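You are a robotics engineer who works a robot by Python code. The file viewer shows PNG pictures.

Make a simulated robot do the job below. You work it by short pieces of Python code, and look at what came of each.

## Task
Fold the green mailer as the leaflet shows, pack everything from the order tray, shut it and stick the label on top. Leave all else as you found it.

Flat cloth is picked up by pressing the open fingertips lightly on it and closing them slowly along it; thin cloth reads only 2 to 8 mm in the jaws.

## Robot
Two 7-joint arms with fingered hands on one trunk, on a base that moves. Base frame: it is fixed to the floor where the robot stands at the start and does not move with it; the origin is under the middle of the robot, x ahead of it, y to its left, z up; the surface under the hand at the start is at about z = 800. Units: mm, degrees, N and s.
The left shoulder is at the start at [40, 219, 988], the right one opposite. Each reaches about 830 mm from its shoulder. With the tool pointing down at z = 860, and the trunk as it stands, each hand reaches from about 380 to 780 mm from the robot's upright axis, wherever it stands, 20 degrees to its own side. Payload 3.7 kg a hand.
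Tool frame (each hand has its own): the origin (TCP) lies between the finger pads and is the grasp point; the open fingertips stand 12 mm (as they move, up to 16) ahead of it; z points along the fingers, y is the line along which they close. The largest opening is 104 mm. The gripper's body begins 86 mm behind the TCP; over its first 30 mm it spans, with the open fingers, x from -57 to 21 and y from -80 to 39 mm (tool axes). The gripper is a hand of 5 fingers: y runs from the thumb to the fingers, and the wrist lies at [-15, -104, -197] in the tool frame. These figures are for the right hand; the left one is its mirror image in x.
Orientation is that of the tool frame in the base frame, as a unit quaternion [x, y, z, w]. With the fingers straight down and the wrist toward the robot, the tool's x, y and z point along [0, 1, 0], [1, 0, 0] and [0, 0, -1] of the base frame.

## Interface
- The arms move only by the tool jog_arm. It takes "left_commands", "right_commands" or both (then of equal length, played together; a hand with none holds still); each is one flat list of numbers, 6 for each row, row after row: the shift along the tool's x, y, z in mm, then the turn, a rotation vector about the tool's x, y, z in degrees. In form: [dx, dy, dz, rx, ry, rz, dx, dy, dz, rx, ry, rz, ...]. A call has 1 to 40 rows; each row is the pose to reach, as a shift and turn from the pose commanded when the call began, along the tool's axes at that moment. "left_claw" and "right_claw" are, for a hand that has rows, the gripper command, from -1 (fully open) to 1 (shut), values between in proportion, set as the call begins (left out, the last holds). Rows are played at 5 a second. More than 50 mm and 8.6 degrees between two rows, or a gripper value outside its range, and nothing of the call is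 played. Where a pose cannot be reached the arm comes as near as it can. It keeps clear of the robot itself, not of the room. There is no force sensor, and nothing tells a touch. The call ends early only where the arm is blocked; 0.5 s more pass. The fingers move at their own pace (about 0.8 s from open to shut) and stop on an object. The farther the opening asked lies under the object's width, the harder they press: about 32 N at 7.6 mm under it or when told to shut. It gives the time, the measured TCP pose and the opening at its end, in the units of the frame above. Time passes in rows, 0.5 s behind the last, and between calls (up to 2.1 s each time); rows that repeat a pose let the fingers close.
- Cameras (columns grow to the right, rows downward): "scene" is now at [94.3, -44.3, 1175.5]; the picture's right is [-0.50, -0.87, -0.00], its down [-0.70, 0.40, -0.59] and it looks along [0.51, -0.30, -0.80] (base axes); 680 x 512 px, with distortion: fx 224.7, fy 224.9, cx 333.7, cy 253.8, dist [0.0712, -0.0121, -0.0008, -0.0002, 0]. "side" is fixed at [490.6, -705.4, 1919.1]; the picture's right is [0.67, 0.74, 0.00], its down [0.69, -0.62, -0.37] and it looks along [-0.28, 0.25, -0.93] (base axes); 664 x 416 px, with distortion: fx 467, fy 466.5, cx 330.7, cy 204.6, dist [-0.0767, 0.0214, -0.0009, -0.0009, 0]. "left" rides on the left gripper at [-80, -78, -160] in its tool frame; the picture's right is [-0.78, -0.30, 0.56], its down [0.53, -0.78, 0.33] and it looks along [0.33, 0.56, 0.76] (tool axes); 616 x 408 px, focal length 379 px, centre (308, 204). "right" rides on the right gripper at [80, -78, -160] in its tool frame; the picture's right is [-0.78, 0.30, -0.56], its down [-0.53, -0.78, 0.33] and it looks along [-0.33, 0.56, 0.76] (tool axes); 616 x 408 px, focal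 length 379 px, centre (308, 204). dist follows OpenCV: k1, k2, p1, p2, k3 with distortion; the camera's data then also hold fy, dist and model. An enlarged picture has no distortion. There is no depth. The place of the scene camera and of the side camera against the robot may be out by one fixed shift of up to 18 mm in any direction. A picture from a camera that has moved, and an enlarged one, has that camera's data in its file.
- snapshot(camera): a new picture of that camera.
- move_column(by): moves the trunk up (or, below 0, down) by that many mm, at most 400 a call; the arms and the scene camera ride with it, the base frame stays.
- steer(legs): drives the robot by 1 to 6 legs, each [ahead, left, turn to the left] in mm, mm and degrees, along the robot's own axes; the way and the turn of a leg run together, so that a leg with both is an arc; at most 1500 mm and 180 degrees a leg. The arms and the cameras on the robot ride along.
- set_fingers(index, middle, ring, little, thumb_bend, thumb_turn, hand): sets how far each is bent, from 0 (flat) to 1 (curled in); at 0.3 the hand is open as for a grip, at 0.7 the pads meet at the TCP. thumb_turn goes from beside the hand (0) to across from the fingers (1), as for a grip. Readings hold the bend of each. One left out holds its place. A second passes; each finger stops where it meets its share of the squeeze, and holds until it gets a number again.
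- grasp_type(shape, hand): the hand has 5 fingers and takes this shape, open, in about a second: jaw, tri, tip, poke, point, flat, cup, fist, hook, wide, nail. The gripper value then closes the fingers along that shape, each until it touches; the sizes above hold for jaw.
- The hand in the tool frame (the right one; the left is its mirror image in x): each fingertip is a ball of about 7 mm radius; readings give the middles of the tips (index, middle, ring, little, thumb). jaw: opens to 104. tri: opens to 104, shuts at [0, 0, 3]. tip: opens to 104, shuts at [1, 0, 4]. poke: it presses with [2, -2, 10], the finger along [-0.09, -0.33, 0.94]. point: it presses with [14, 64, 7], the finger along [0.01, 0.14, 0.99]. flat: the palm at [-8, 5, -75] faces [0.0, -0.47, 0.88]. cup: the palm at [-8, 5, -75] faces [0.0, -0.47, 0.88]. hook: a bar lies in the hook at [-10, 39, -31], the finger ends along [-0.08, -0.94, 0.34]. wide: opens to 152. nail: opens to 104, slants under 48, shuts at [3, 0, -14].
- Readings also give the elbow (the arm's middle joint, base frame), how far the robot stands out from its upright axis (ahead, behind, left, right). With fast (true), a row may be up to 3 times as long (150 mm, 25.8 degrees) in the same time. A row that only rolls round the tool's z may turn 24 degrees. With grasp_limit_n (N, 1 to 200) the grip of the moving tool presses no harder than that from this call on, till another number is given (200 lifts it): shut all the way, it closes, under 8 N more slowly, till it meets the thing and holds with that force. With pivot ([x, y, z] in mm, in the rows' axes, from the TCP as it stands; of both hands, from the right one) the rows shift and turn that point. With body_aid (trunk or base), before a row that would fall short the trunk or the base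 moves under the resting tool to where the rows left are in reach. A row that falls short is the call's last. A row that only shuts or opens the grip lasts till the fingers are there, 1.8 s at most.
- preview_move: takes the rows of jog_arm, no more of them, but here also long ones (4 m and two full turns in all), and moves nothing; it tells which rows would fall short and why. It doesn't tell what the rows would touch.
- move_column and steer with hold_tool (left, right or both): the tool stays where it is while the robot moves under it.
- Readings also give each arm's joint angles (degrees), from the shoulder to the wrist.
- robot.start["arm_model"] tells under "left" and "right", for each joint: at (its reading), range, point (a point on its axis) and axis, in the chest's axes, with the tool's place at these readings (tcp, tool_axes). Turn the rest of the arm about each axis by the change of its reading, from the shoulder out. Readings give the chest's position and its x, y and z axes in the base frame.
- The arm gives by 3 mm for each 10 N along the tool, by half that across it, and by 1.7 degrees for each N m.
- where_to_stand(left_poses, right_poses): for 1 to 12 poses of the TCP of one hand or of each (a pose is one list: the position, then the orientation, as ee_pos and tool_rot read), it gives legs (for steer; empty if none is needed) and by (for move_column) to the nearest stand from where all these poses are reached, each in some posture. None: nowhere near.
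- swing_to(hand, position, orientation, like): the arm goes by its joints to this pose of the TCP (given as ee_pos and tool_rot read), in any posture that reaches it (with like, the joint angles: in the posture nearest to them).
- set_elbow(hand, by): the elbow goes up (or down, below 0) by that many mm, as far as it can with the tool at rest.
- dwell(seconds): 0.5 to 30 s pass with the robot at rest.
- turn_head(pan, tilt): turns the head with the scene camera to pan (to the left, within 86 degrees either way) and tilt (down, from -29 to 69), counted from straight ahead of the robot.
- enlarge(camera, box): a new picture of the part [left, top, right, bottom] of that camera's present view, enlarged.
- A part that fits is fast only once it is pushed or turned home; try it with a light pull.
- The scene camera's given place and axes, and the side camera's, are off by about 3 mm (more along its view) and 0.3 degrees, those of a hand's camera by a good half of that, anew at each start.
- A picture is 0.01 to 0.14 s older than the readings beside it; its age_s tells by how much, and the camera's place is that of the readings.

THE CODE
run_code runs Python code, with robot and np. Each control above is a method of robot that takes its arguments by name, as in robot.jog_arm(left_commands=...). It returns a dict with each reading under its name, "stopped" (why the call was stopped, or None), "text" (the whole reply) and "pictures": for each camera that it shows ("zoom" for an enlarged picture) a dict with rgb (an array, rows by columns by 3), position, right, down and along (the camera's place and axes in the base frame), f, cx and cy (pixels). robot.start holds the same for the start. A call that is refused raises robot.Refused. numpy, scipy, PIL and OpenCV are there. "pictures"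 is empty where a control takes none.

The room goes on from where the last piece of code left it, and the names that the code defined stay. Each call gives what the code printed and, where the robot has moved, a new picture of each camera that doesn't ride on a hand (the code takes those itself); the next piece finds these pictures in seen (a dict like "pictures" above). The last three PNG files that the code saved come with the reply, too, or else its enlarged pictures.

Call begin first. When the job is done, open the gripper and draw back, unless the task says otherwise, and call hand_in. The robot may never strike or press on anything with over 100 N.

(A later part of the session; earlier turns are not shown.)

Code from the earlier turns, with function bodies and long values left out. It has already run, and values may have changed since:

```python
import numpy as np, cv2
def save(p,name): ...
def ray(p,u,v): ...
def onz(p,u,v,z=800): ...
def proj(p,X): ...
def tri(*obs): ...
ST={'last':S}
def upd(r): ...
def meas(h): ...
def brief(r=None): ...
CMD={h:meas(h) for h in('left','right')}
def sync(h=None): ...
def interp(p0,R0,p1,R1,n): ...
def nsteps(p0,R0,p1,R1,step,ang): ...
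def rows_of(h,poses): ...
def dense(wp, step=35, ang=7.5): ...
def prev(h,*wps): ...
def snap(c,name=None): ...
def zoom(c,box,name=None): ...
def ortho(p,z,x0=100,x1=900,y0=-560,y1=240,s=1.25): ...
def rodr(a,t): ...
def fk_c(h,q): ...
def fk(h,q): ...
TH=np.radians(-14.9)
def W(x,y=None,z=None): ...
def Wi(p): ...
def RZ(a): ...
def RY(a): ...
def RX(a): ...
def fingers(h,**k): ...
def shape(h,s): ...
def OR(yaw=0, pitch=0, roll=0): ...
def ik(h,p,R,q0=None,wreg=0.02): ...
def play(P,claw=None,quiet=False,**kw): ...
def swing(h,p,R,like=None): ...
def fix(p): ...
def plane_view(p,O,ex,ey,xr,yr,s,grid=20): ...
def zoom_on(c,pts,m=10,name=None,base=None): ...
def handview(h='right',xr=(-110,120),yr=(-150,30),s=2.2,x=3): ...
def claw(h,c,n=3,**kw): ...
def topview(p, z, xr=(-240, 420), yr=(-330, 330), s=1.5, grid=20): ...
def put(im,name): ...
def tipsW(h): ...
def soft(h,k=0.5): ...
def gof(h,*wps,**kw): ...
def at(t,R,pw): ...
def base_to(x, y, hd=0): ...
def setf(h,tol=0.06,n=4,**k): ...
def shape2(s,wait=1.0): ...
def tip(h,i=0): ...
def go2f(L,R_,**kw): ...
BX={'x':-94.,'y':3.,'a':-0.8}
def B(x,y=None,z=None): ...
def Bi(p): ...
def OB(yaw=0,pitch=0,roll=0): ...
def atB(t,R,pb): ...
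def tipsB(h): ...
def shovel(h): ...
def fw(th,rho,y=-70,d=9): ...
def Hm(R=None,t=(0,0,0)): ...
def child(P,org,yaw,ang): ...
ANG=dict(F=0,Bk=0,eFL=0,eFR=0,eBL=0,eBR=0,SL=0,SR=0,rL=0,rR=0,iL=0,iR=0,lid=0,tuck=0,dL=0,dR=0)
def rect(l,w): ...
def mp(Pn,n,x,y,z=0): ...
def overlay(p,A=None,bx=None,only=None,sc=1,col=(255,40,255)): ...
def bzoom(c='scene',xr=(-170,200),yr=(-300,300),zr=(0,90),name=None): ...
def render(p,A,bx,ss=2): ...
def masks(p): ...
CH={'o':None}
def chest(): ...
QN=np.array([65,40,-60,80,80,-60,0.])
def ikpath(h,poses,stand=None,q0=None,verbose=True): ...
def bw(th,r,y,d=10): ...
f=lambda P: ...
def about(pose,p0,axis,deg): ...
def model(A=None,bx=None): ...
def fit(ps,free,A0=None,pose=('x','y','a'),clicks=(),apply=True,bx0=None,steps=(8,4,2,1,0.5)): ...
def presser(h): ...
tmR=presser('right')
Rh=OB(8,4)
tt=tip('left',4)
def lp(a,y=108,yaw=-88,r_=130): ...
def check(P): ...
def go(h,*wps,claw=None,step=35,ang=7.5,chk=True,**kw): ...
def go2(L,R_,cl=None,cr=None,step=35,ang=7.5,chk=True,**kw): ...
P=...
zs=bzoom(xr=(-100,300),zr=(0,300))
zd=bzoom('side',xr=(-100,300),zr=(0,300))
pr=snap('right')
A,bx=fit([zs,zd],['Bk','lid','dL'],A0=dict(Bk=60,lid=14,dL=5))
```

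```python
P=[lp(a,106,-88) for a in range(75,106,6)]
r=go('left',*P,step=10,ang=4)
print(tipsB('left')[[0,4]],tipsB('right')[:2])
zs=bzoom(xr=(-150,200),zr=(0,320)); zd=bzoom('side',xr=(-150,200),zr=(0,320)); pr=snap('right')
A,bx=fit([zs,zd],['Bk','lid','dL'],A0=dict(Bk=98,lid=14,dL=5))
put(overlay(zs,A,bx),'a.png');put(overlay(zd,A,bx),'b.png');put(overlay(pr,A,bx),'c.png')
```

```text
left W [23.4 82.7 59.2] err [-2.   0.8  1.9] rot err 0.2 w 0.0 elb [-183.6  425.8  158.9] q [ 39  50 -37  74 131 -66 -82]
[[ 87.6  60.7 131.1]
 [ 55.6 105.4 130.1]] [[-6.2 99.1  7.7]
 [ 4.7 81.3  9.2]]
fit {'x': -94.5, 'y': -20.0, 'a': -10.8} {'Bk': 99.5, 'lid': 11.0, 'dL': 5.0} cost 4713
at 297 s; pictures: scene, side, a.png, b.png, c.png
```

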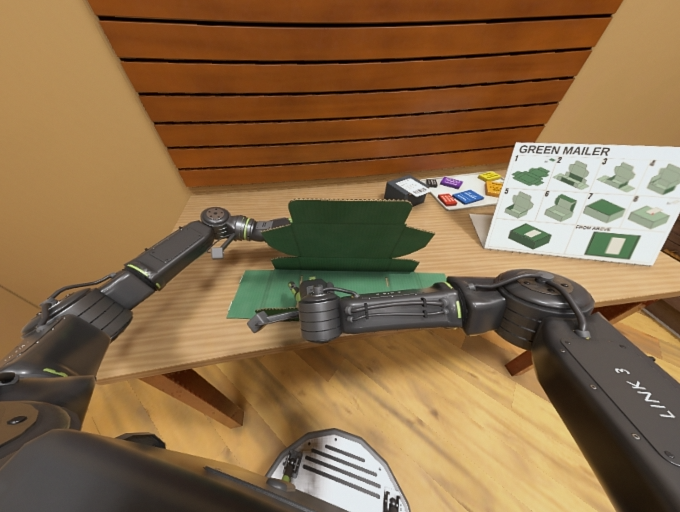

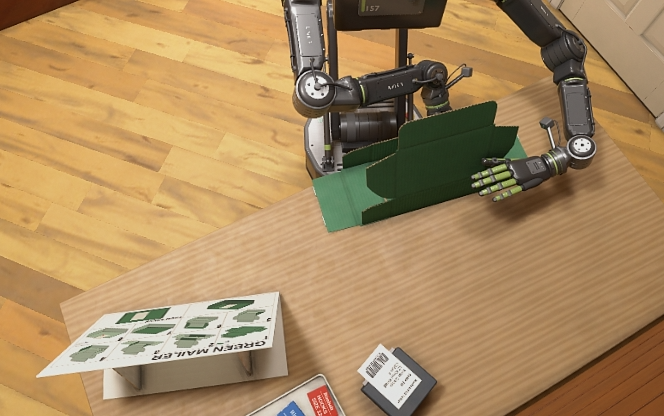

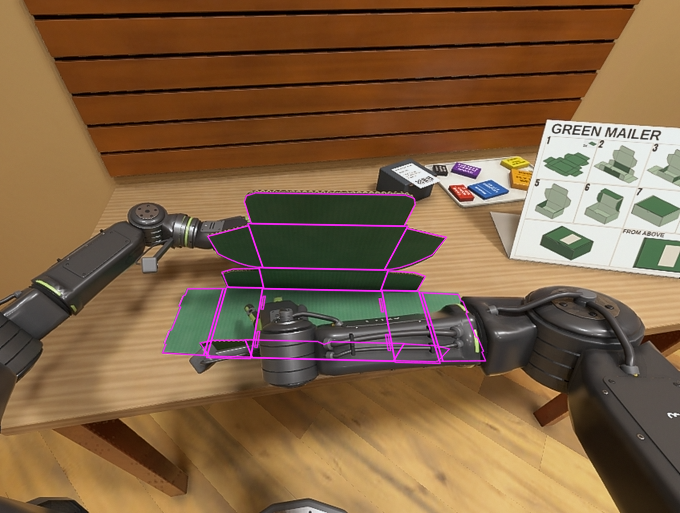

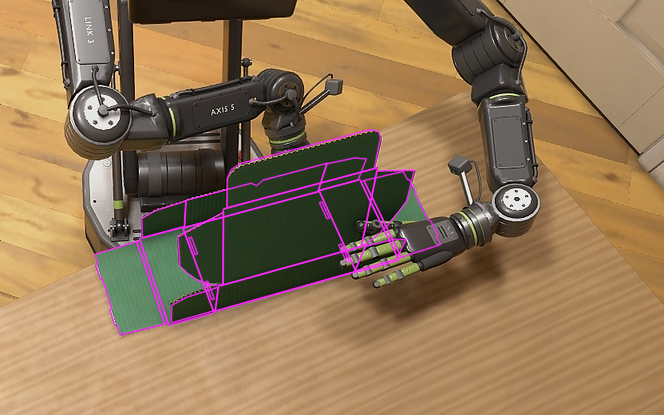

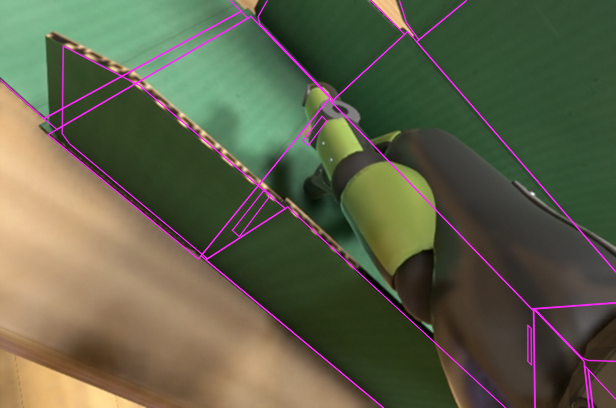

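```python
P=[lp(a,106,-88) for a in (110,115,120,125,130)]
r=go('left',*P,step=10,ang=4)
zs=bzoom(xr=(-150,200),zr=(0,320)); zd=bzoom('side',xr=(-150,200),zr=(0,320))
A,bx=fit([zs,zd],['Bk','lid','dL'],A0=dict(Bk=123,lid=11,dL=5))
put(overlay(zd,A,bx),'c.png')
P=[lp(a,106,-85) for a in range(122,73,-8)]
r=go('left',*P,step=20,ang=4)
zs=bzoom(xr=(-150,200),zr=(0,320)); zd=bzoom('side',xr=(-150,200),zr=(0,320))
A,bx=fit([zs,zd],['Bk','lid','dL'],A0=dict(Bk=88,lid=0,dL=0))
put(overlay(zs,A,bx),'a.png');put(overlay(zd,A,bx),'b.png')
```

```text
left W [-28.  94.  37.] err [-1.9  2.8  1.9] rot err 0.4 w 0.0 elb [-217.2  467.4  154.8] q [ 28  55 -35  86 134 -59 -84]
fit {'x': -95.0, 'y': -20.0, 'a': -10.8} {'Bk': 127.0, 'lid': 7.5, 'dL': 3.5} cost 4432
left W [89.9 71.7 52.8] err [-2.2  1.1  1.5] rot err 0.3 w 0.0 elb [-150.5  370.4  169.1] q [ 51  40 -39  51 128 -74 -88]
fit {'x': -94.0, 'y': -19.5, 'a': -10.68} {'Bk': 79.0, 'lid': 5.0, 'dL': 2.5} cost 4758
at 301 s; pictures: scene, side, c.png, a.png, b.png
```

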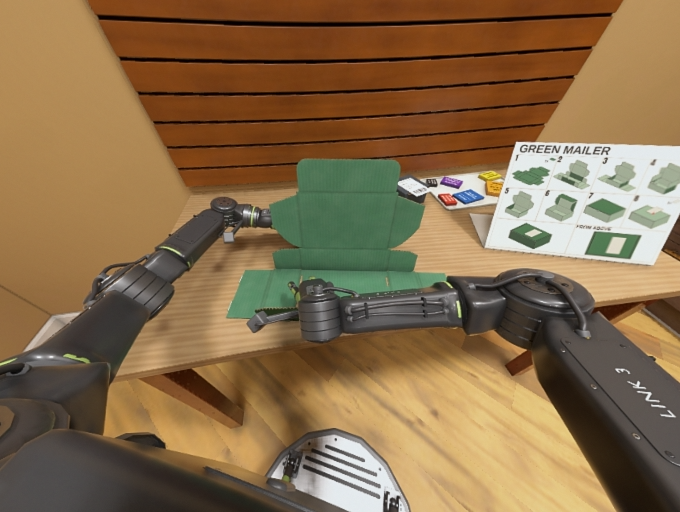

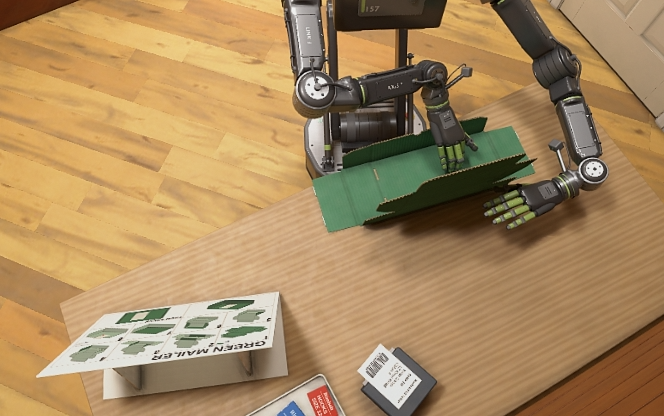

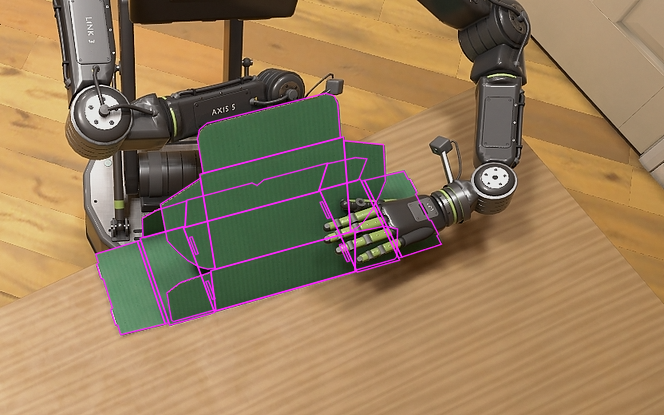

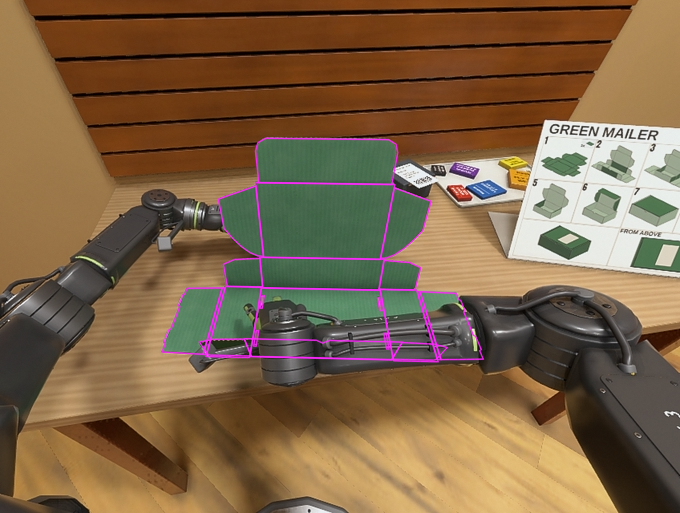

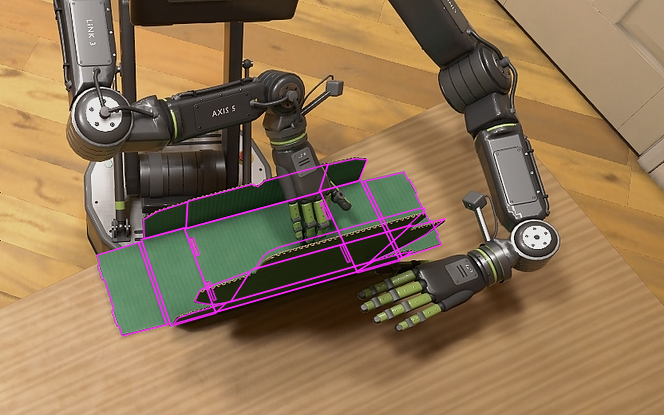

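```python
def look(free,A0=None,xr=(-150,200),zr=(0,320),yr=(-300,300),show=True,extra=(),**k):
    zs=bzoom(xr=xr,zr=zr,yr=yr); zd=bzoom('side',xr=xr,zr=zr,yr=yr); ps=[zs,zd]+[snap(e) for e in extra]
    A,bx=fit(ps[:2],free,A0=A0,**k)
    if show:
        put(overlay(zs,A,bx),'a.png');put(overlay(zd,A,bx),'b.png')
        if extra: put(np.vstack([overlay(p,A,bx) for p in ps[2:]]),'c.png')
    return ps
r=go('left',lp(78,106,-85,95),step=15)
P=[lp(a,106,-88,95) for a in (85,95,105,115,122,128,133,138,141)]
r=go('left',*P,step=10,ang=4); print(tipsB('left')[4],bw(141,95,106))
look(['Bk','lid'],dict(Bk=135,lid=0),show=False)
put(overlay(bzoom('side',zr=(0,250))),'c.png')
r=go('left',*[lp(a,106,-85,95) for a in range(133,72,-10)],step=20,ang=4)
ps=look(['Bk','lid','dL'],dict(Bk=86,lid=3))
```

```text
left W [75.8 75.  21.7] err [-1.5  0.5  1.7] rot err 0.2 w 0.0 elb [-162.1  376.5  153.9] q [ 46  40 -37  52 128 -72 -90]
left W [-17.9  92.8   1.6] err [-0.2  2.6  4.9] rot err 0.8 w 0.0 elb [-214.9  448.7  142.2] q [ 28  51 -36  78 134 -62 -90]
[ 18.8 107.6  75.3] (np.float64(13.464337572086134), 106, np.float64(69.05689676430427))
fit {'x': -95.0, 'y': -20.5, 'a': -10.43} {'Bk': 135.5, 'lid': -1.0} cost 4271
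left W [82.6 73.6 16. ] err [-0.9  0.8 -1. ] rot err 0.3 w 0.0 elb [-163.   365.7  151.8] q [ 47  39 -37  50 128 -73 -92]
fit {'x': -94.5, 'y': -20.0, 'a': -10.43} {'Bk': 94.0, 'lid': 3.0, 'dL': 4.5} cost 4681
at 308 s; pictures: scene, side, c.png, a.png, b.png
```

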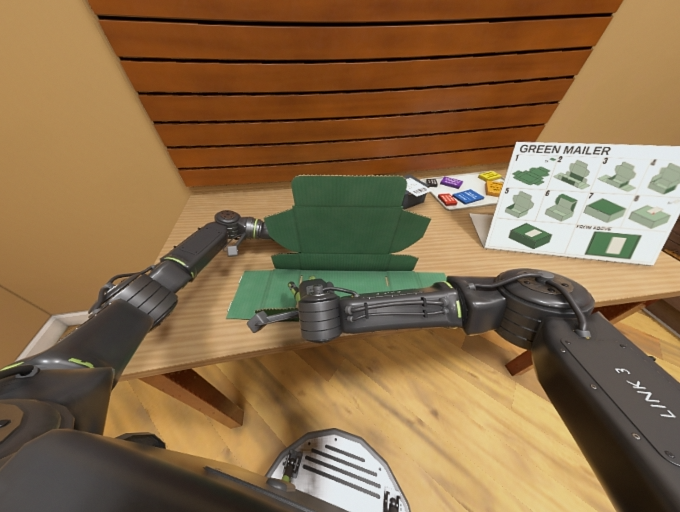

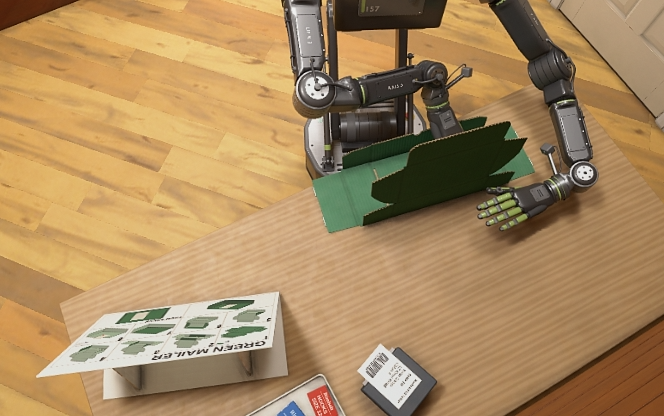

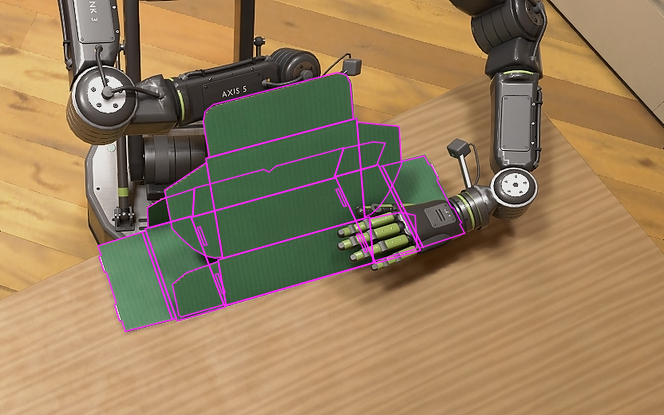

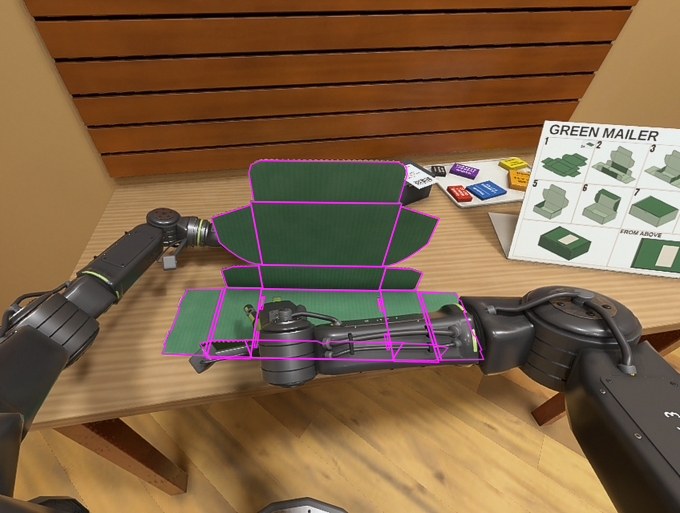

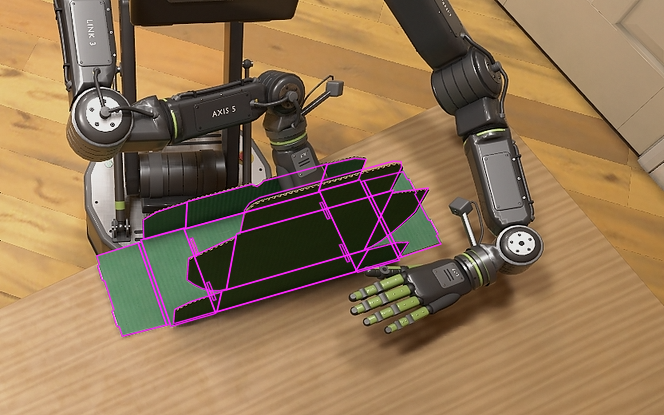

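```python
r=gof('left',lp(70,250,-80,110))
r=go('right',(CMD['right'][0]+np.array([0,0,20.]),None),step=5); soft('right')
r=gof('right',atB(tmR,Rh,(-10,60,110)),step=20)
r=gof('right',atB(tmR,OB(10,25),(-110,-120,130)))
shape('left','jaw')
base_to(-640,60,-12)
r=upd(robot.turn_head(pan=0,tilt=42))
ps=look(['F','Bk','lid'],extra=['right'])
```

```text
left W [118.9 219.   30.3] err [0.3 2.1 1.2] rot err 0.6 w 0.0 elb [-150.9  393.   189.4] q [  53   45  -34   28  130  -90 -101]
right W [-137.3   71.3   24. ] err [ 0.5 -0.8  1.3] rot err 0.2 w 46.0 elb [-307.3 -231.6  242.4] q [ 78   0 -99 107  34 -82  88]
right W [-152.1   50.7  109.3] err [ 0.7  0.2 -0.4] rot err 0.1 w 46.0 elb [-311.5 -259.7  290.2] q [ 86   5 -89 115  45 -89  85]
right hand would fall short: row 4, 5, 6 (row 4: joint 4 at its end (1 is at the shoulder); short by 16.0 mm and 2.0 degrees; the last pose is in reach with the trunk moved by -300.0 mm; with body_aid the robot looks for a place from which the rows are in reach)
Traceback (most recent call last):
  File "code51", line 5, in <module>
    r=gof('right',atB(tmR,OB(10,25),(-110,-120,130)))
  File "code20", line 5, in gof
    r=go(h,*wps,**kw); soft(h); return r
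  File "code47", line 8, in go
    if chk: check(P)
            ~~~~~^^^
  File "code47", line 5, in check
    if 'fall short' in tx: print(tx.split('\n')[0]); raise RuntimeError('preview says short; nothing moved')
                                                     ^^^^^^^^^^^^^^^^^^^^^^^^^^^^^^^^^^^^^^^^^^^^^^^^^^^^^^^
RuntimeError: preview says short; nothing moved
at 313 s; pictures: scene, side
```

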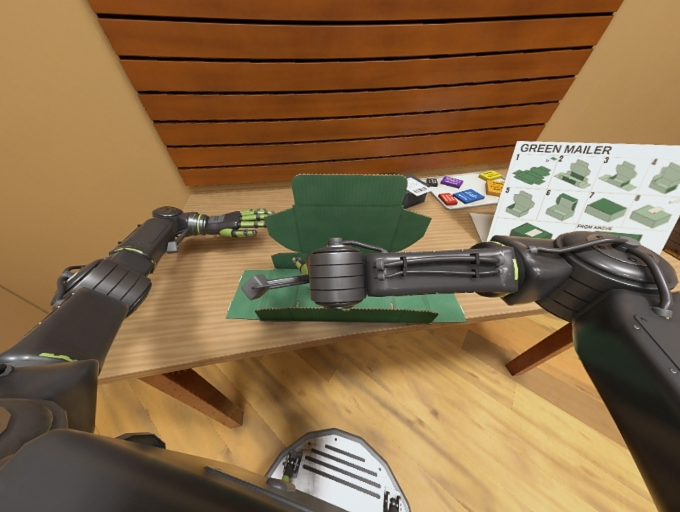

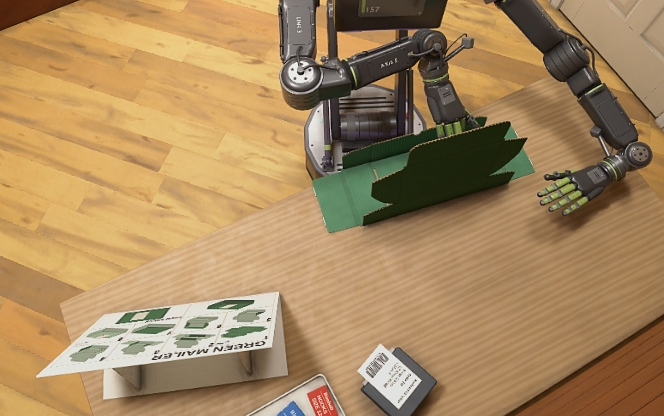

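```python
r=gof('left',lp(70,320,-75,110)); 
r=gof('left',atB(tt,OB(-70,20),(-20,330,160)))
r=gof('right',atB(tmR,Rh,(-10,20,125)))
shape('left','jaw')
base_to(-660,75,-12)
r=upd(robot.turn_head(pan=0,tilt=42))
print(tipsB('left'),tipsB('right'))
ps=look(['F','Bk','lid'],extra=['right'])
```

```text
left hand would fall short: row 3 (row 3: joint 4 at its end (1 is at the shoulder); short by 12.0 mm and 1.0 degrees; the last pose is in reach with the trunk moved by -50.0 mm; with body_aid the robot looks for a place from which the rows are in reach)
Traceback (most recent call last):
  File "code52", line 2, in <module>
    r=gof('left',lp(70,320,-75,110));
  File "code20", line 5, in gof
    r=go(h,*wps,**kw); soft(h); return r
  File "code47", line 8, in go
    if chk: check(P)
            ~~~~~^^^
  File "code47", line 5, in check
    if 'fall short' in tx: print(tx.split('\n')[0]); raise RuntimeError('preview says short; nothing moved')
                                                     ^^^^^^^^^^^^^^^^^^^^^^^^^^^^^^^^^^^^^^^^^^^^^^^^^^^^^^^
RuntimeError: preview says short; nothing moved
at 313 s; pictures: scene, side
```

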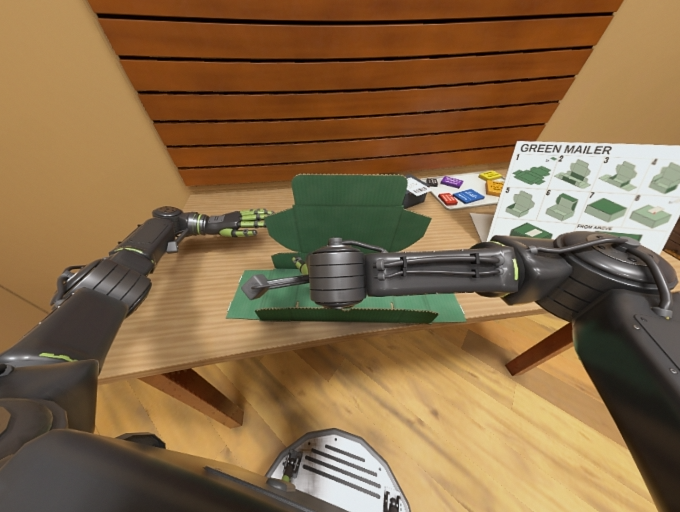

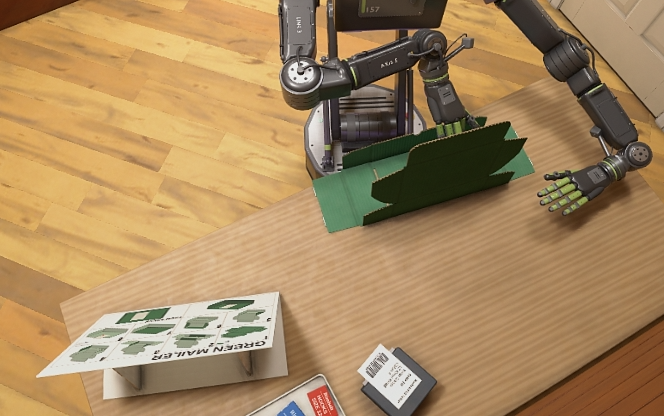

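```python
print(tipsB('left'))
r=gof('left',atB(tt,OB(-70,25),(80,290,130)),atB(tt,OB(-70,20),(-20,330,160)))
r=gof('right',atB(tmR,Rh,(-10,20,125)))
shape('left','jaw')
base_to(-660,75,-12)
r=upd(robot.turn_head(pan=0,tilt=42))
print(tipsB('left'),tipsB('right'))
ps=look(['F','Bk','lid'],extra=['right'])
```

```text
[[164.5 210.7 101.8]
 [186.5 202.7 109.7]
 [208.3 215.5 108.9]
 [226.  243.6 104.5]
 [128.3 250.1 101.1]]
left W [-20.9 350.2  94.9] err [-1.6 -0.6 -0.7] rot err 0.1 w 0.0 elb [-303.8  569.3  361.1] q [ 31 102 -54  92 165 -57 -98]
right W [-160.5   11.3  123.2] err [-0.5  0.2 -1.5] rot err 0.2 w 45.7 elb [-331.4 -299.   297. ] q [ 88  12 -87 120  49 -87  83]
base W [-656.8   78.6] -11.599999999999998 None []
[[-165.4  387.4  112.5]
 [-150.   394.3  112. ]
 [-137.2  404.3  116.5]
 [-129.4  421.6  131.8]
 [-219.4  482.9   74.1]] [[-133.4   98.5  125.7]
 [-119.8   82.3  128. ]
 [-116.9   70.   127.9]
 [-113.8   49.   147. ]
 [-150.3  128.2  175.1]]
fit {'x': -94.5, 'y': -20.0, 'a': -10.18} {'F': 83.5, 'Bk': 94.0, 'lid': 3.0} cost 3939
at 320 s; pictures: scene, side, a.png, b.png, c.png
```

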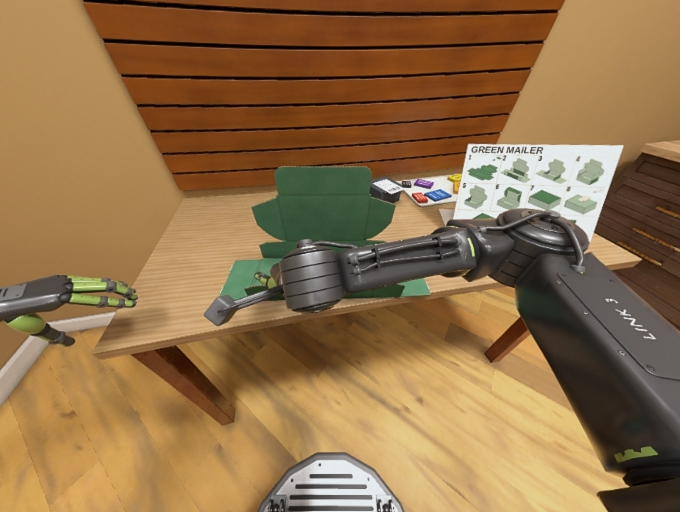

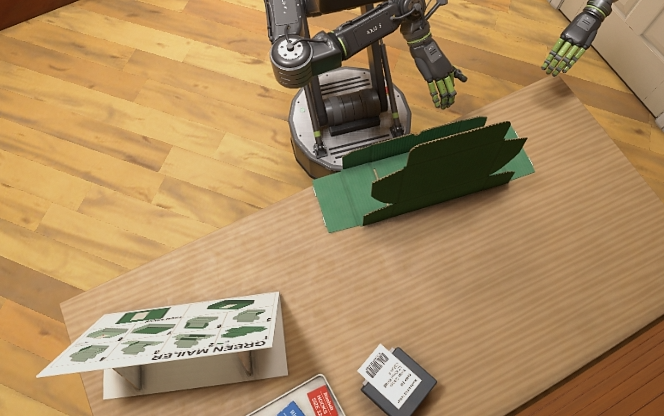

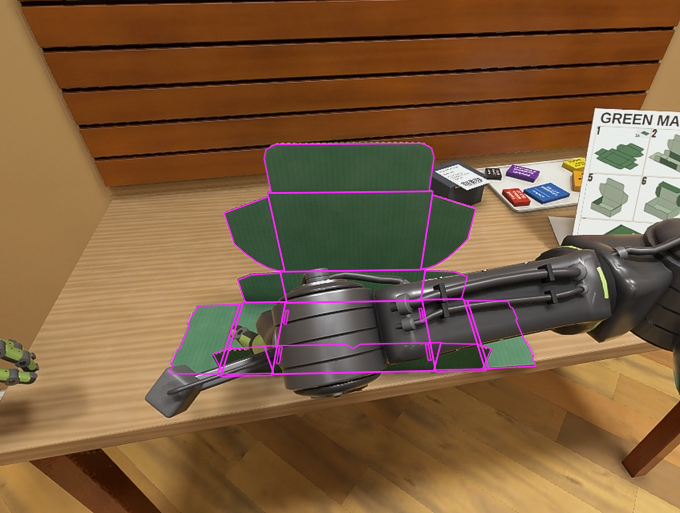

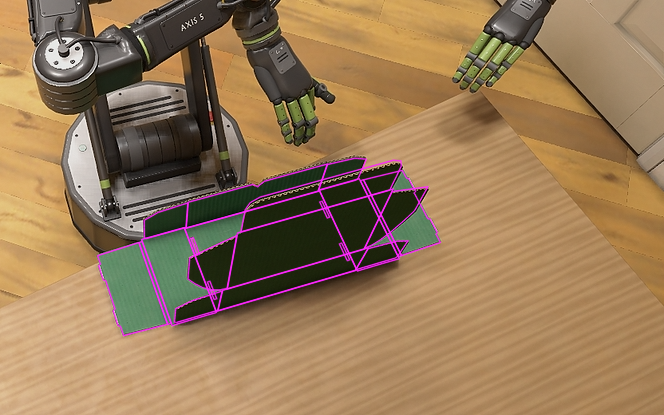

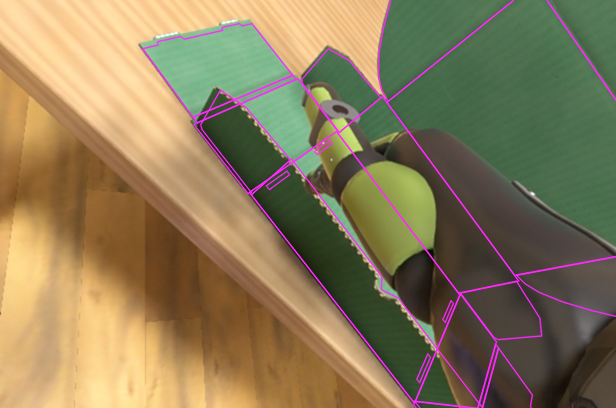

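```python
Rp=OB(5,22)
r=gof('right',atB(tmR,Rp,(-135,-45,110)))
r=gof('left',(B(-20,280,140),OB(-75,5)),(B(0,65,120),OB(-80,0)),claw=-1)
r=gof('left',(B(5,62,30),None),step=20); r=go('left',(B(5,62,9),None),step=4)
r=gof('right',atB(tmR,Rp,(-115,-45,62)),step=20)
print(tipsB('right')[:3],tipsB('left'))
r=go('right',*[atB(tmR,Rp,fw(a,62,-45,9.5)) for a in range(80,131,5)],step=8)
print(tipsB('right')[:3],fw(130,62))
ps=look(['F'],dict(F=126),show=False); put(overlay(snap('left'),sc=1.5),'c.png')
r=go('right',*[atB(tmR,Rp,fw(a,62,-45,9.5)) for a in range(120,59,-10)],step=15)
ps=look(['F'],dict(F=90),show=False); put(overlay(snap('left'),dict(F=90),sc=1.5),'a.png');put(overlay(snap('right'),dict(F=90),sc=1.5),'b.png')
```

```text
right W [-291.9  -25.2   91.7] err [-1.6 -0.2  0.3] rot err 0.2 w 45.4 elb [-392.8 -311.2  261.2] q [  82   23 -103  141   17 -107  106]
left W [-83.3  45.  119.7] err [-0.3  1.  -0.3] rot err 0.5 w 96.9 elb [-269.1  345.8  232.8] q [ 73  26 -56  71  89 -80 -40]
left W [-79.4  38.9  29.8] err [-0.7 -1.2 -0.2] rot err 0.1 w 96.9 elb [-277.7  336.8  190.9] q [ 65  24 -57  67  86 -73 -46]
left W [-78.1  38.2  13.8] err [ 0.5 -2.   4.8] rot err 0.8 w 96.4 elb [-282.9  335.2  185.4] q [ 63  23 -57  65  86 -71 -49]
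right W [-269.9  -26.7   43. ] err [ 0.7  1.9 -0.4] rot err 0.2 w 45.4 elb [-400.9 -311.7  241.6] q [  78   24 -109  134    9 -100  106]
[[-118.8  -27.    61.4]
 [-112.1  -46.7   65.4]
 [-113.1  -59.3   64.7]] [[  9.9   2.4  11.7]
 [ 26.    3.2  11.1]
 [ 42.6   5.7  15.5]
 [ 57.5  10.6  34.2]
 [ -3.8 117.9  11.7]]
right W [-205.   -40.2   38. ] err [0.1 0.2 1.5] rot err 0.3 w 45.4 elb [-403.  -322.6  252.5] q [  81   26 -108  123   12  -86  103]
[[-52.5 -28.8  56.5]
 [-50.  -48.9  58. ]
 [-47.3 -62.1  61.8]] (np.float64(-48.04156818750536), -70, np.float64(54.77984396055549))
fit {'x': -90.5, 'y': -21.0, 'a': -9.68} {'F': 124.0} cost 4675
right W [-270.7  -31.2   32.3] err [ 0.9 -1.5  0.4] rot err 0.1 w 45.4 elb [-404.4 -315.1  235.2] q [  77   24 -110  134    7  -99  107]
fit {'x': -90.5, 'y': -21.0, 'a': -9.68} {'F': 93.5} cost 3693
at 341 s; pictures: scene, side, c.png, a.png, b.png
```

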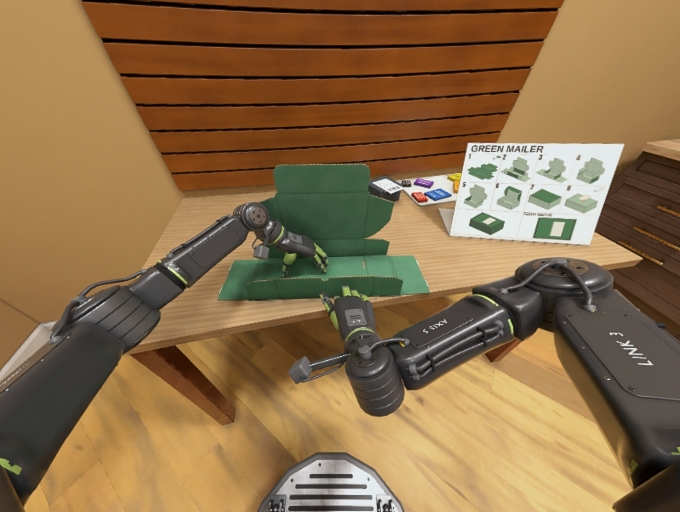

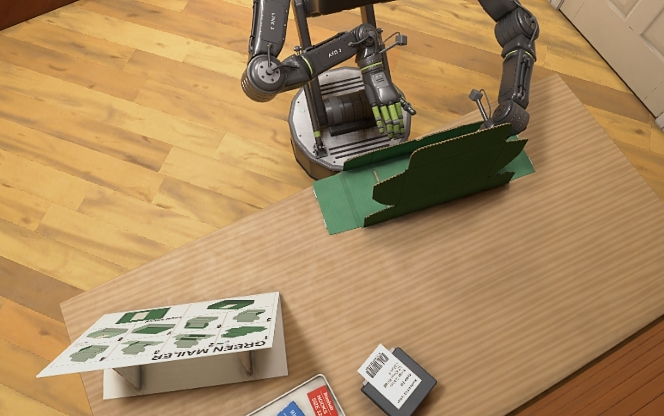

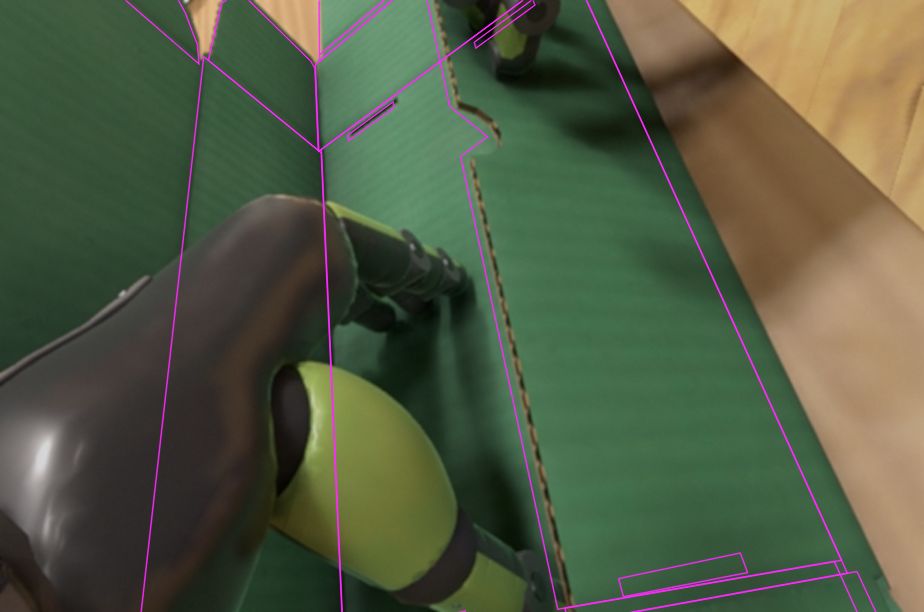

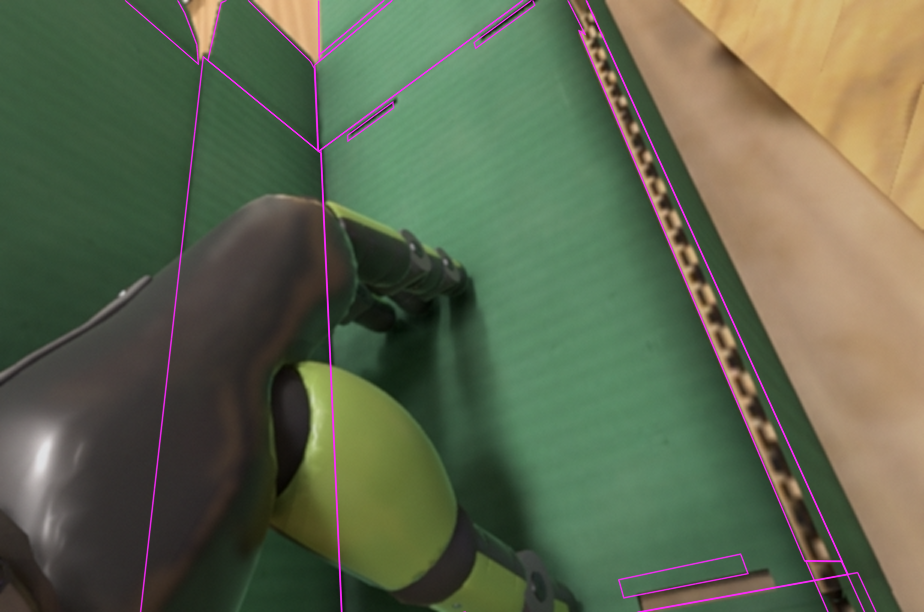

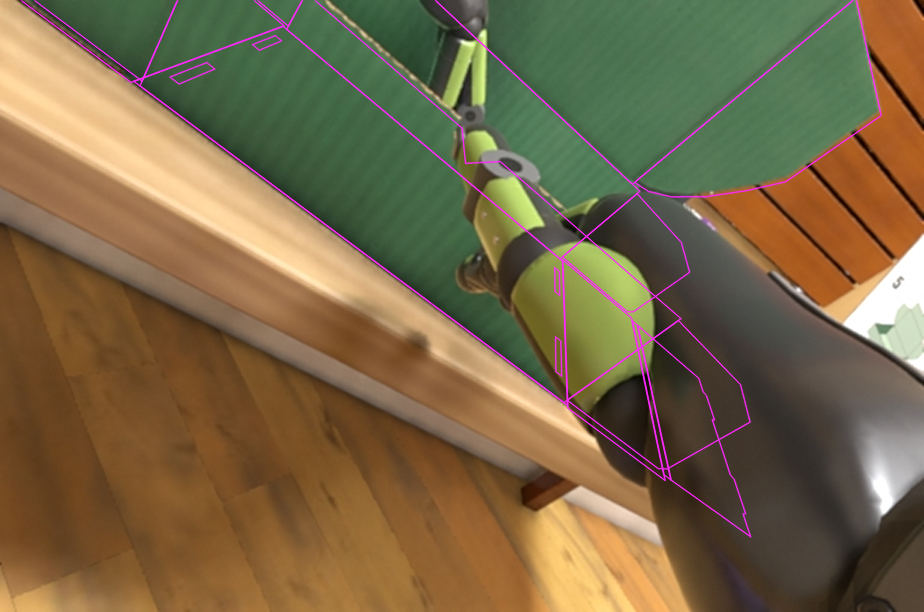

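```python
ANG['F']=91
sc_,sd_=fix(seen['scene']),fix(seen['side'])
LEAF={}
for n,a,b in [('TL',(472,144),(272,345)),('TR',(623,145),(37,377)),('BL',(449,235),(279,292)),('BR',(590,245),(104,314))]:
    X,e=tri((sc_,*a),(sd_,*b)); LEAF[n]=Wi(X); print(n,Wi(X),np.round(e,1))
print('foot',Wi(onz(sd_,288,375,803)),Wi(onz(sd_,104,398,803)))
def seg_leaf(P):
    # distance of W points to the leaflet board
    a,b,c=LEAF['BL'],LEAF['BR'],LEAF['TL']; u=b-a; v=c-a; P=np.atleast_2d(P)-a
    s=np.clip(P@u/(u@u),0,1); t_=np.clip(P@v/(v@v),0,1)
    return np.linalg.norm(P-np.outer(s,u)-np.outer(t_,v),axis=1)
def armclear(h,poses,stand=None,q0=None):
    CH['o']=stand; q=np.array(ST['last'][h+'_joint angles'] if q0 is None else q0,float)
    try:
        for p,R in poses:
            q,e,er=ik(h,p,R,q); pts=np.array([Wi(x) for x in fk(h,q)[2]]); L=np.vstack([np.linspace(pts[3],pts[5],8),np.linspace(pts[5],Wi(p),5)])
            print(np.round(q).astype(int),'e %.0f'%e,'elb',np.round(pts[3]),'wr',np.round(pts[5]),'leaf %.0f'%seg_leaf(L).min())
    finally: CH['o']=None
tp_=np.array([13.9,63.6,-0.8])
def earpt(fb,s,phi,r_=60,z=25,d=9):
    # fb: +1 back, -1 front; s: +1 left, -1 right
    a=np.radians(phi); dd=np.array([-fb*np.sin(a),s*np.cos(a)]); n=np.array([fb*np.cos(a),s*np.sin(a)])
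    q=np.array([fb*81,s*125])+r_*dd+d*n; return (q[0],q[1],z)
P=[atB(tp_,OB(85,25),earpt(-1,-1,a)) for a in(-15,45,128)]+[atB(tp_,OB(70,25),earpt(1,-1,a)) for a in(-20,45,128)]
armclear('right',P,(-550,20,-10,303),QN)
ikpath('left',[CMD['left']],(-550,20,-10,303),ST['last']['left_joint angles'])
```

```text
TL [ 142.3 -544.3  261.7] [5.1 5.1]
TR [   9.9 -936.1  260.3] [0.3 0.3]
BL [   7.7 -489.7    4.6] [1.5 1.5]
BR [-133.7 -885.4    4.7] [0.5 0.5]
foot [ 186.8 -553.4    3. ] [  46.2 -945.4    3. ]
[ 16  63 -30 105 122 -60 -78] e 0 elb [-540. -486.  163.] wr [-256. -416.  132.] leaf 297
[ 28  54 -35  93 118 -67 -76] e 0 elb [-486. -465.  139.] wr [-196. -420.  132.] leaf 245
[ 34  45 -41  94 109 -61 -66] e 0 elb [-445. -437.  118.] wr [-166. -345.  132.] leaf 259
[ 44  39 -38  67 110 -64 -73] e 0 elb [-397. -423.  135.] wr [-103. -434.  132.] leaf 162
[ 33  49 -36  86 111 -57 -67] e 0 elb [-458. -452.  132.] wr [-167. -419.  132.] leaf 213
[ 34  45 -42  96 100 -49 -54] e 0 elb [-446. -437.  118.] wr [-170. -338.  132.] leaf 266
left [ 54  40 -58  98  84 -69 -34] e 0 0 elb [-230.  381.  164.] wr [-63. 144. 207.]
at 341 s; pictures: none, as the robot has not moved
```

```python
def base_to(x,y,hd=0,hold=None):
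    bx,by,bh=ST['last']['robot x, y, heading']; t=W(x,y,0)
    d=RZ(-bh).apply([t[0]-bx,t[1]-by,0]); turn=(np.degrees(TH)+hd-bh)
    legs=[[float(d[0]),float(d[1]),0]]
    if abs(turn)>0.7: legs.append([0,0,float(turn)])
    r=upd(robot.steer(legs=legs,**({'hold_tool':hold} if hold else {}))); sync(); b=r['robot x, y, heading']
    print('base W',Wi([b[0],b[1],800])[:2],'%.1f'%(b[2]-np.degrees(TH)),r['stopped'],[l for l in r['text'].split('\n') if not any(l.startswith(k) for k in ('t:','left_','right_','trunk travel','robot x','stands out','chest','head pan','left joints allow','right joints allow'))]); return r
soft('right')
r=gof('right',atB(tmR,Rp,(-135,-60,110)),atB(tmR,OB(55,20),(-130,-230,120)),atB(tp_,OB(80,20),(-115,-230,110)))
r=go('left',(CMD['left'][0]+np.array([0,0,25.]),None),step=6)
shape('right','point')
base_to(-555,20,-10,hold='both')
print(tipsB('left'),tipsB('right'),tip('right'))
ps=look([])
```

```text
right hand would fall short: row 3, 4, 5, 6, 7, 8, 9, 10, 11 (row 3: joint 4 at its end (1 is at the shoulder); short by 18.0 mm and 4.0 degrees; another posture of the arm reaches the last pose; with body_aid the robot looks for a place from which the rows are in reach)
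Traceback (most recent call last):
  File "code56", line 10, in <module>
    r=gof('right',atB(tmR,Rp,(-135,-60,110)),atB(tmR,OB(55,20),(-130,-230,120)),atB(tp_,OB(80,20),(-115,-230,110)))
  File "code20", line 5, in gof
    r=go(h,*wps,**kw); soft(h); return r
  File "code47", line 8, in go
    if chk: check(P)
            ~~~~~^^^
  File "code47", line 5, in check
    if 'fall short' in tx: print(tx.split('\n')[0]); raise RuntimeError('preview says short; nothing moved')
                                                     ^^^^^^^^^^^^^^^^^^^^^^^^^^^^^^^^^^^^^^^^^^^^^^^^^^^^^^^
RuntimeError: preview says short; nothing moved
at 343 s; pictures: scene, side
```

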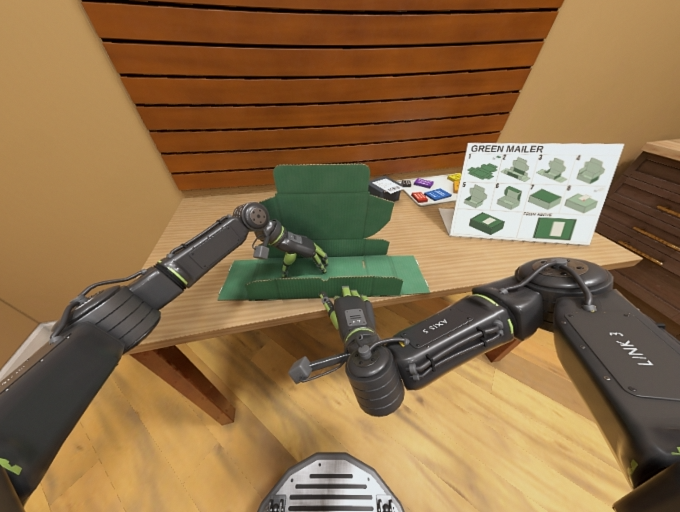

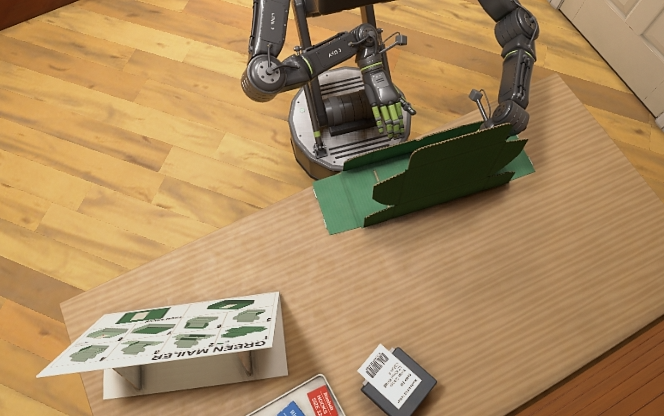

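```python
r=gof('right',atB(tmR,OB(5,12),(-115,-45,105)),atB(tmR,OB(20,5),(-70,-90,115)),atB(tmR,OB(70,10),(-70,-170,115)),atB(tp_,OB(85,20),(-100,-230,115)))
r=go('left',(CMD['left'][0]+np.array([0,0,25.]),None),step=6)
shape('right','point')
base_to(-555,20,-10,hold='both')
print(tipsB('left'),tipsB('right'),tip('right'))
ps=look([])
```

```text
right W [-229.2 -292.5   90.7] err [ 0.2 -0.5 -1.8] rot err 0.1 w 45.4 elb [-552.4 -439.6  265.4] q [ 75  60 -79  74 140 -74 -85]
left W [-78.   39.2  32.4] err [ 0.6 -1.  -1.6] rot err 0.2 w 96.4 elb [-280.2  336.6  195.4] q [ 65  24 -58  67  86 -73 -46]
base W [-557.4   19.3] -10.0 None []
[[  5.9   5.3  29.4]
 [ 22.2   5.8  29.5]
 [ 38.6   8.3  33. ]
 [ 53.6  12.8  51.7]
 [ -7.3 120.7  31.7]] [[-101.2 -230.4  112.8]
 [ -85.  -316.6  142.1]
 [ -71.1 -322.8  145.6]
 [ -58.1 -325.6  150.5]
 [-107.4 -270.2  126.5]] [14.7 62.4 -0.3]
fit {'x': -89.5, 'y': -21.0, 'a': -9.8} {} cost 3183
at 355 s; pictures: scene, side, a.png, b.png
```

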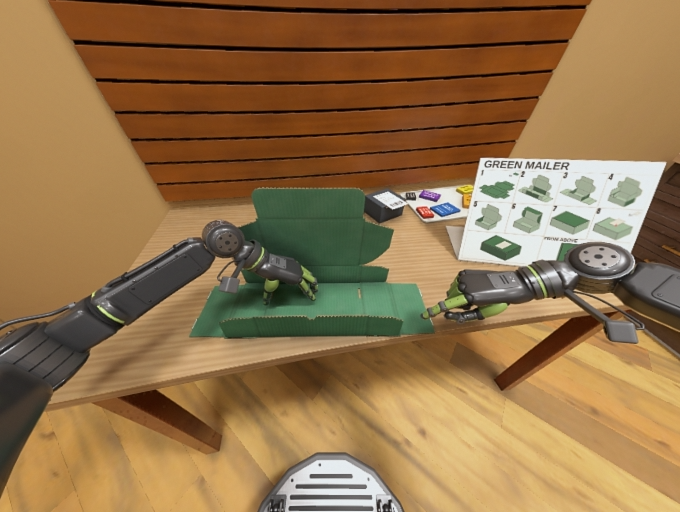

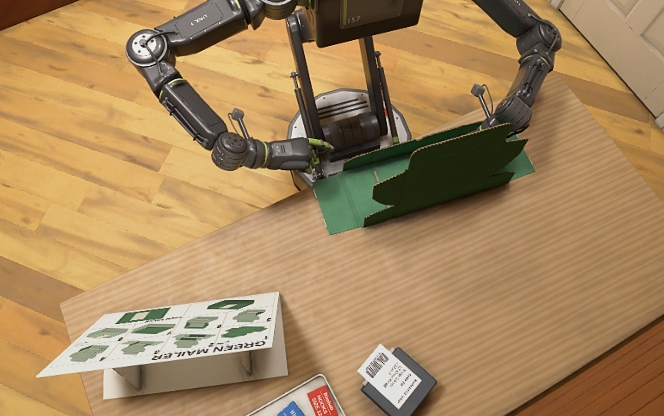

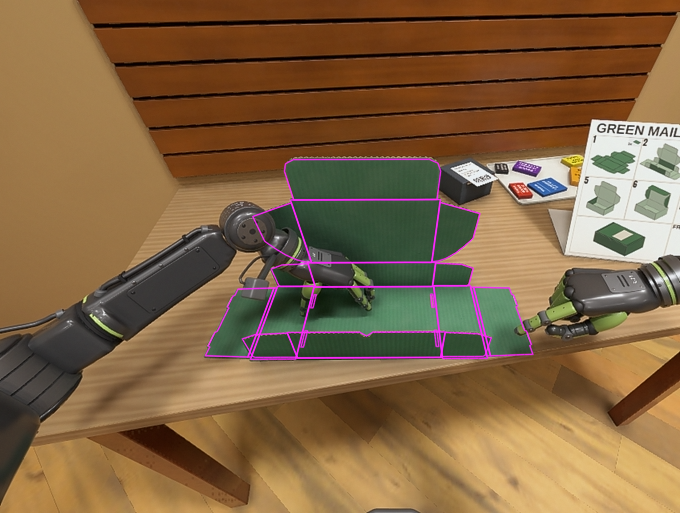

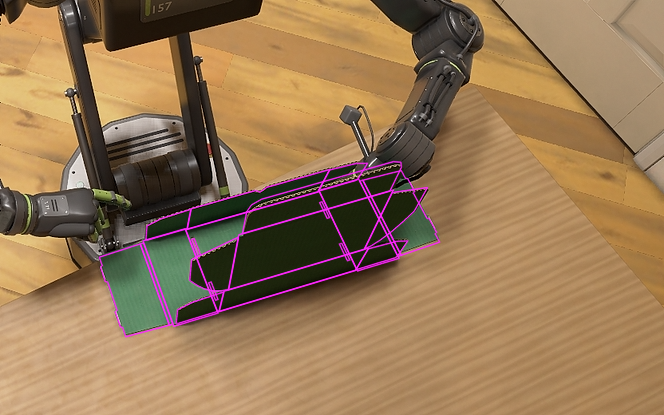

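```python
r=gof('left',(B(0,45,28),OB(-80,0))); r=go('left',(B(0,45,8),None),step=4)
tp_=tip('right')
Re=OB(88,25)
r=gof('right',atB(tp_,Re,earpt(-1,-1,-20,z=60)),step=20)
r=gof('right',atB(tp_,Re,earpt(-1,-1,-15)),step=15)
r=go('right',*[atB(tp_,Re,earpt(-1,-1,a)) for a in range(-8,133,7)],step=10)
print(tipsB('right')[0],earpt(-1,-1,132))
ps=look(['eFR'],dict(eFR=126),show=False,zr=(0,100),xr=(-100,100)); put(overlay(ps[0],sc=1.3),'a.png')
r=go('right',*[atB(tp_,Re,earpt(-1,-1,a)) for a in range(120,55,-12)],step=15)
ps=look(['eFR'],dict(eFR=90),show=False,zr=(0,100),xr=(-100,100)); put(overlay(ps[0],sc=1.3),'b.png'); put(overlay(snap('left'),sc=1.3),'c.png')
```

```text
left W [-80.7  22.9  29. ] err [ 1.1 -0.4  1. ] rot err 0.1 w 96.4 elb [-230.1  366.8  168.6] q [ 55  38 -57  98  83 -71 -31]
left W [-81.2  21.8  13.8] err [ 0.6 -1.5  5.8] rot err 1.1 w 96.1 elb [-231.7  367.7  163.2] q [ 53  38 -57  97  82 -68 -33]
right W [-224.2 -236.8   33.2] err [ 1.1 -0.6 -0.2] rot err 0.3 w 0.0 elb [-506.7 -515.2  254.2] q [ 60  72 -81 106 142 -51 -88]
right W [-221.8 -238.2   -0.1] err [-0.7  1.1  1.5] rot err 0.3 w 0.0 elb [-501.4 -507.5  242.8] q [ 56  70 -81 102 143 -49 -94]
right W [-133.  -164.4   -2.7] err [-0.8 -0.2 -1.1] rot err 0.3 w 95.9 elb [-407.5 -467.8  218.9] q [ 64  51 -85  90 139 -46 -85]
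[-30.8 -91.4  24.1] (np.float64(-30.38913501412662), np.float64(-91.54046704776506), 25)
fit {'x': -90.0, 'y': -21.0, 'a': -9.55} {'eFR': 118.0} cost 6738
right W [-147.1 -232.4   -2.9] err [ 0.2  1.8 -1.3] rot err 0.3 w 0.0 elb [-437.7 -486.7  225.3] q [ 62  58 -83  87 144 -54 -92]
fit {'x': -91.0, 'y': -21.0, 'a': -9.55} {'eFR': 90.0} cost 4924
at 371 s; pictures: scene, side, a.png, b.png, c.png
```

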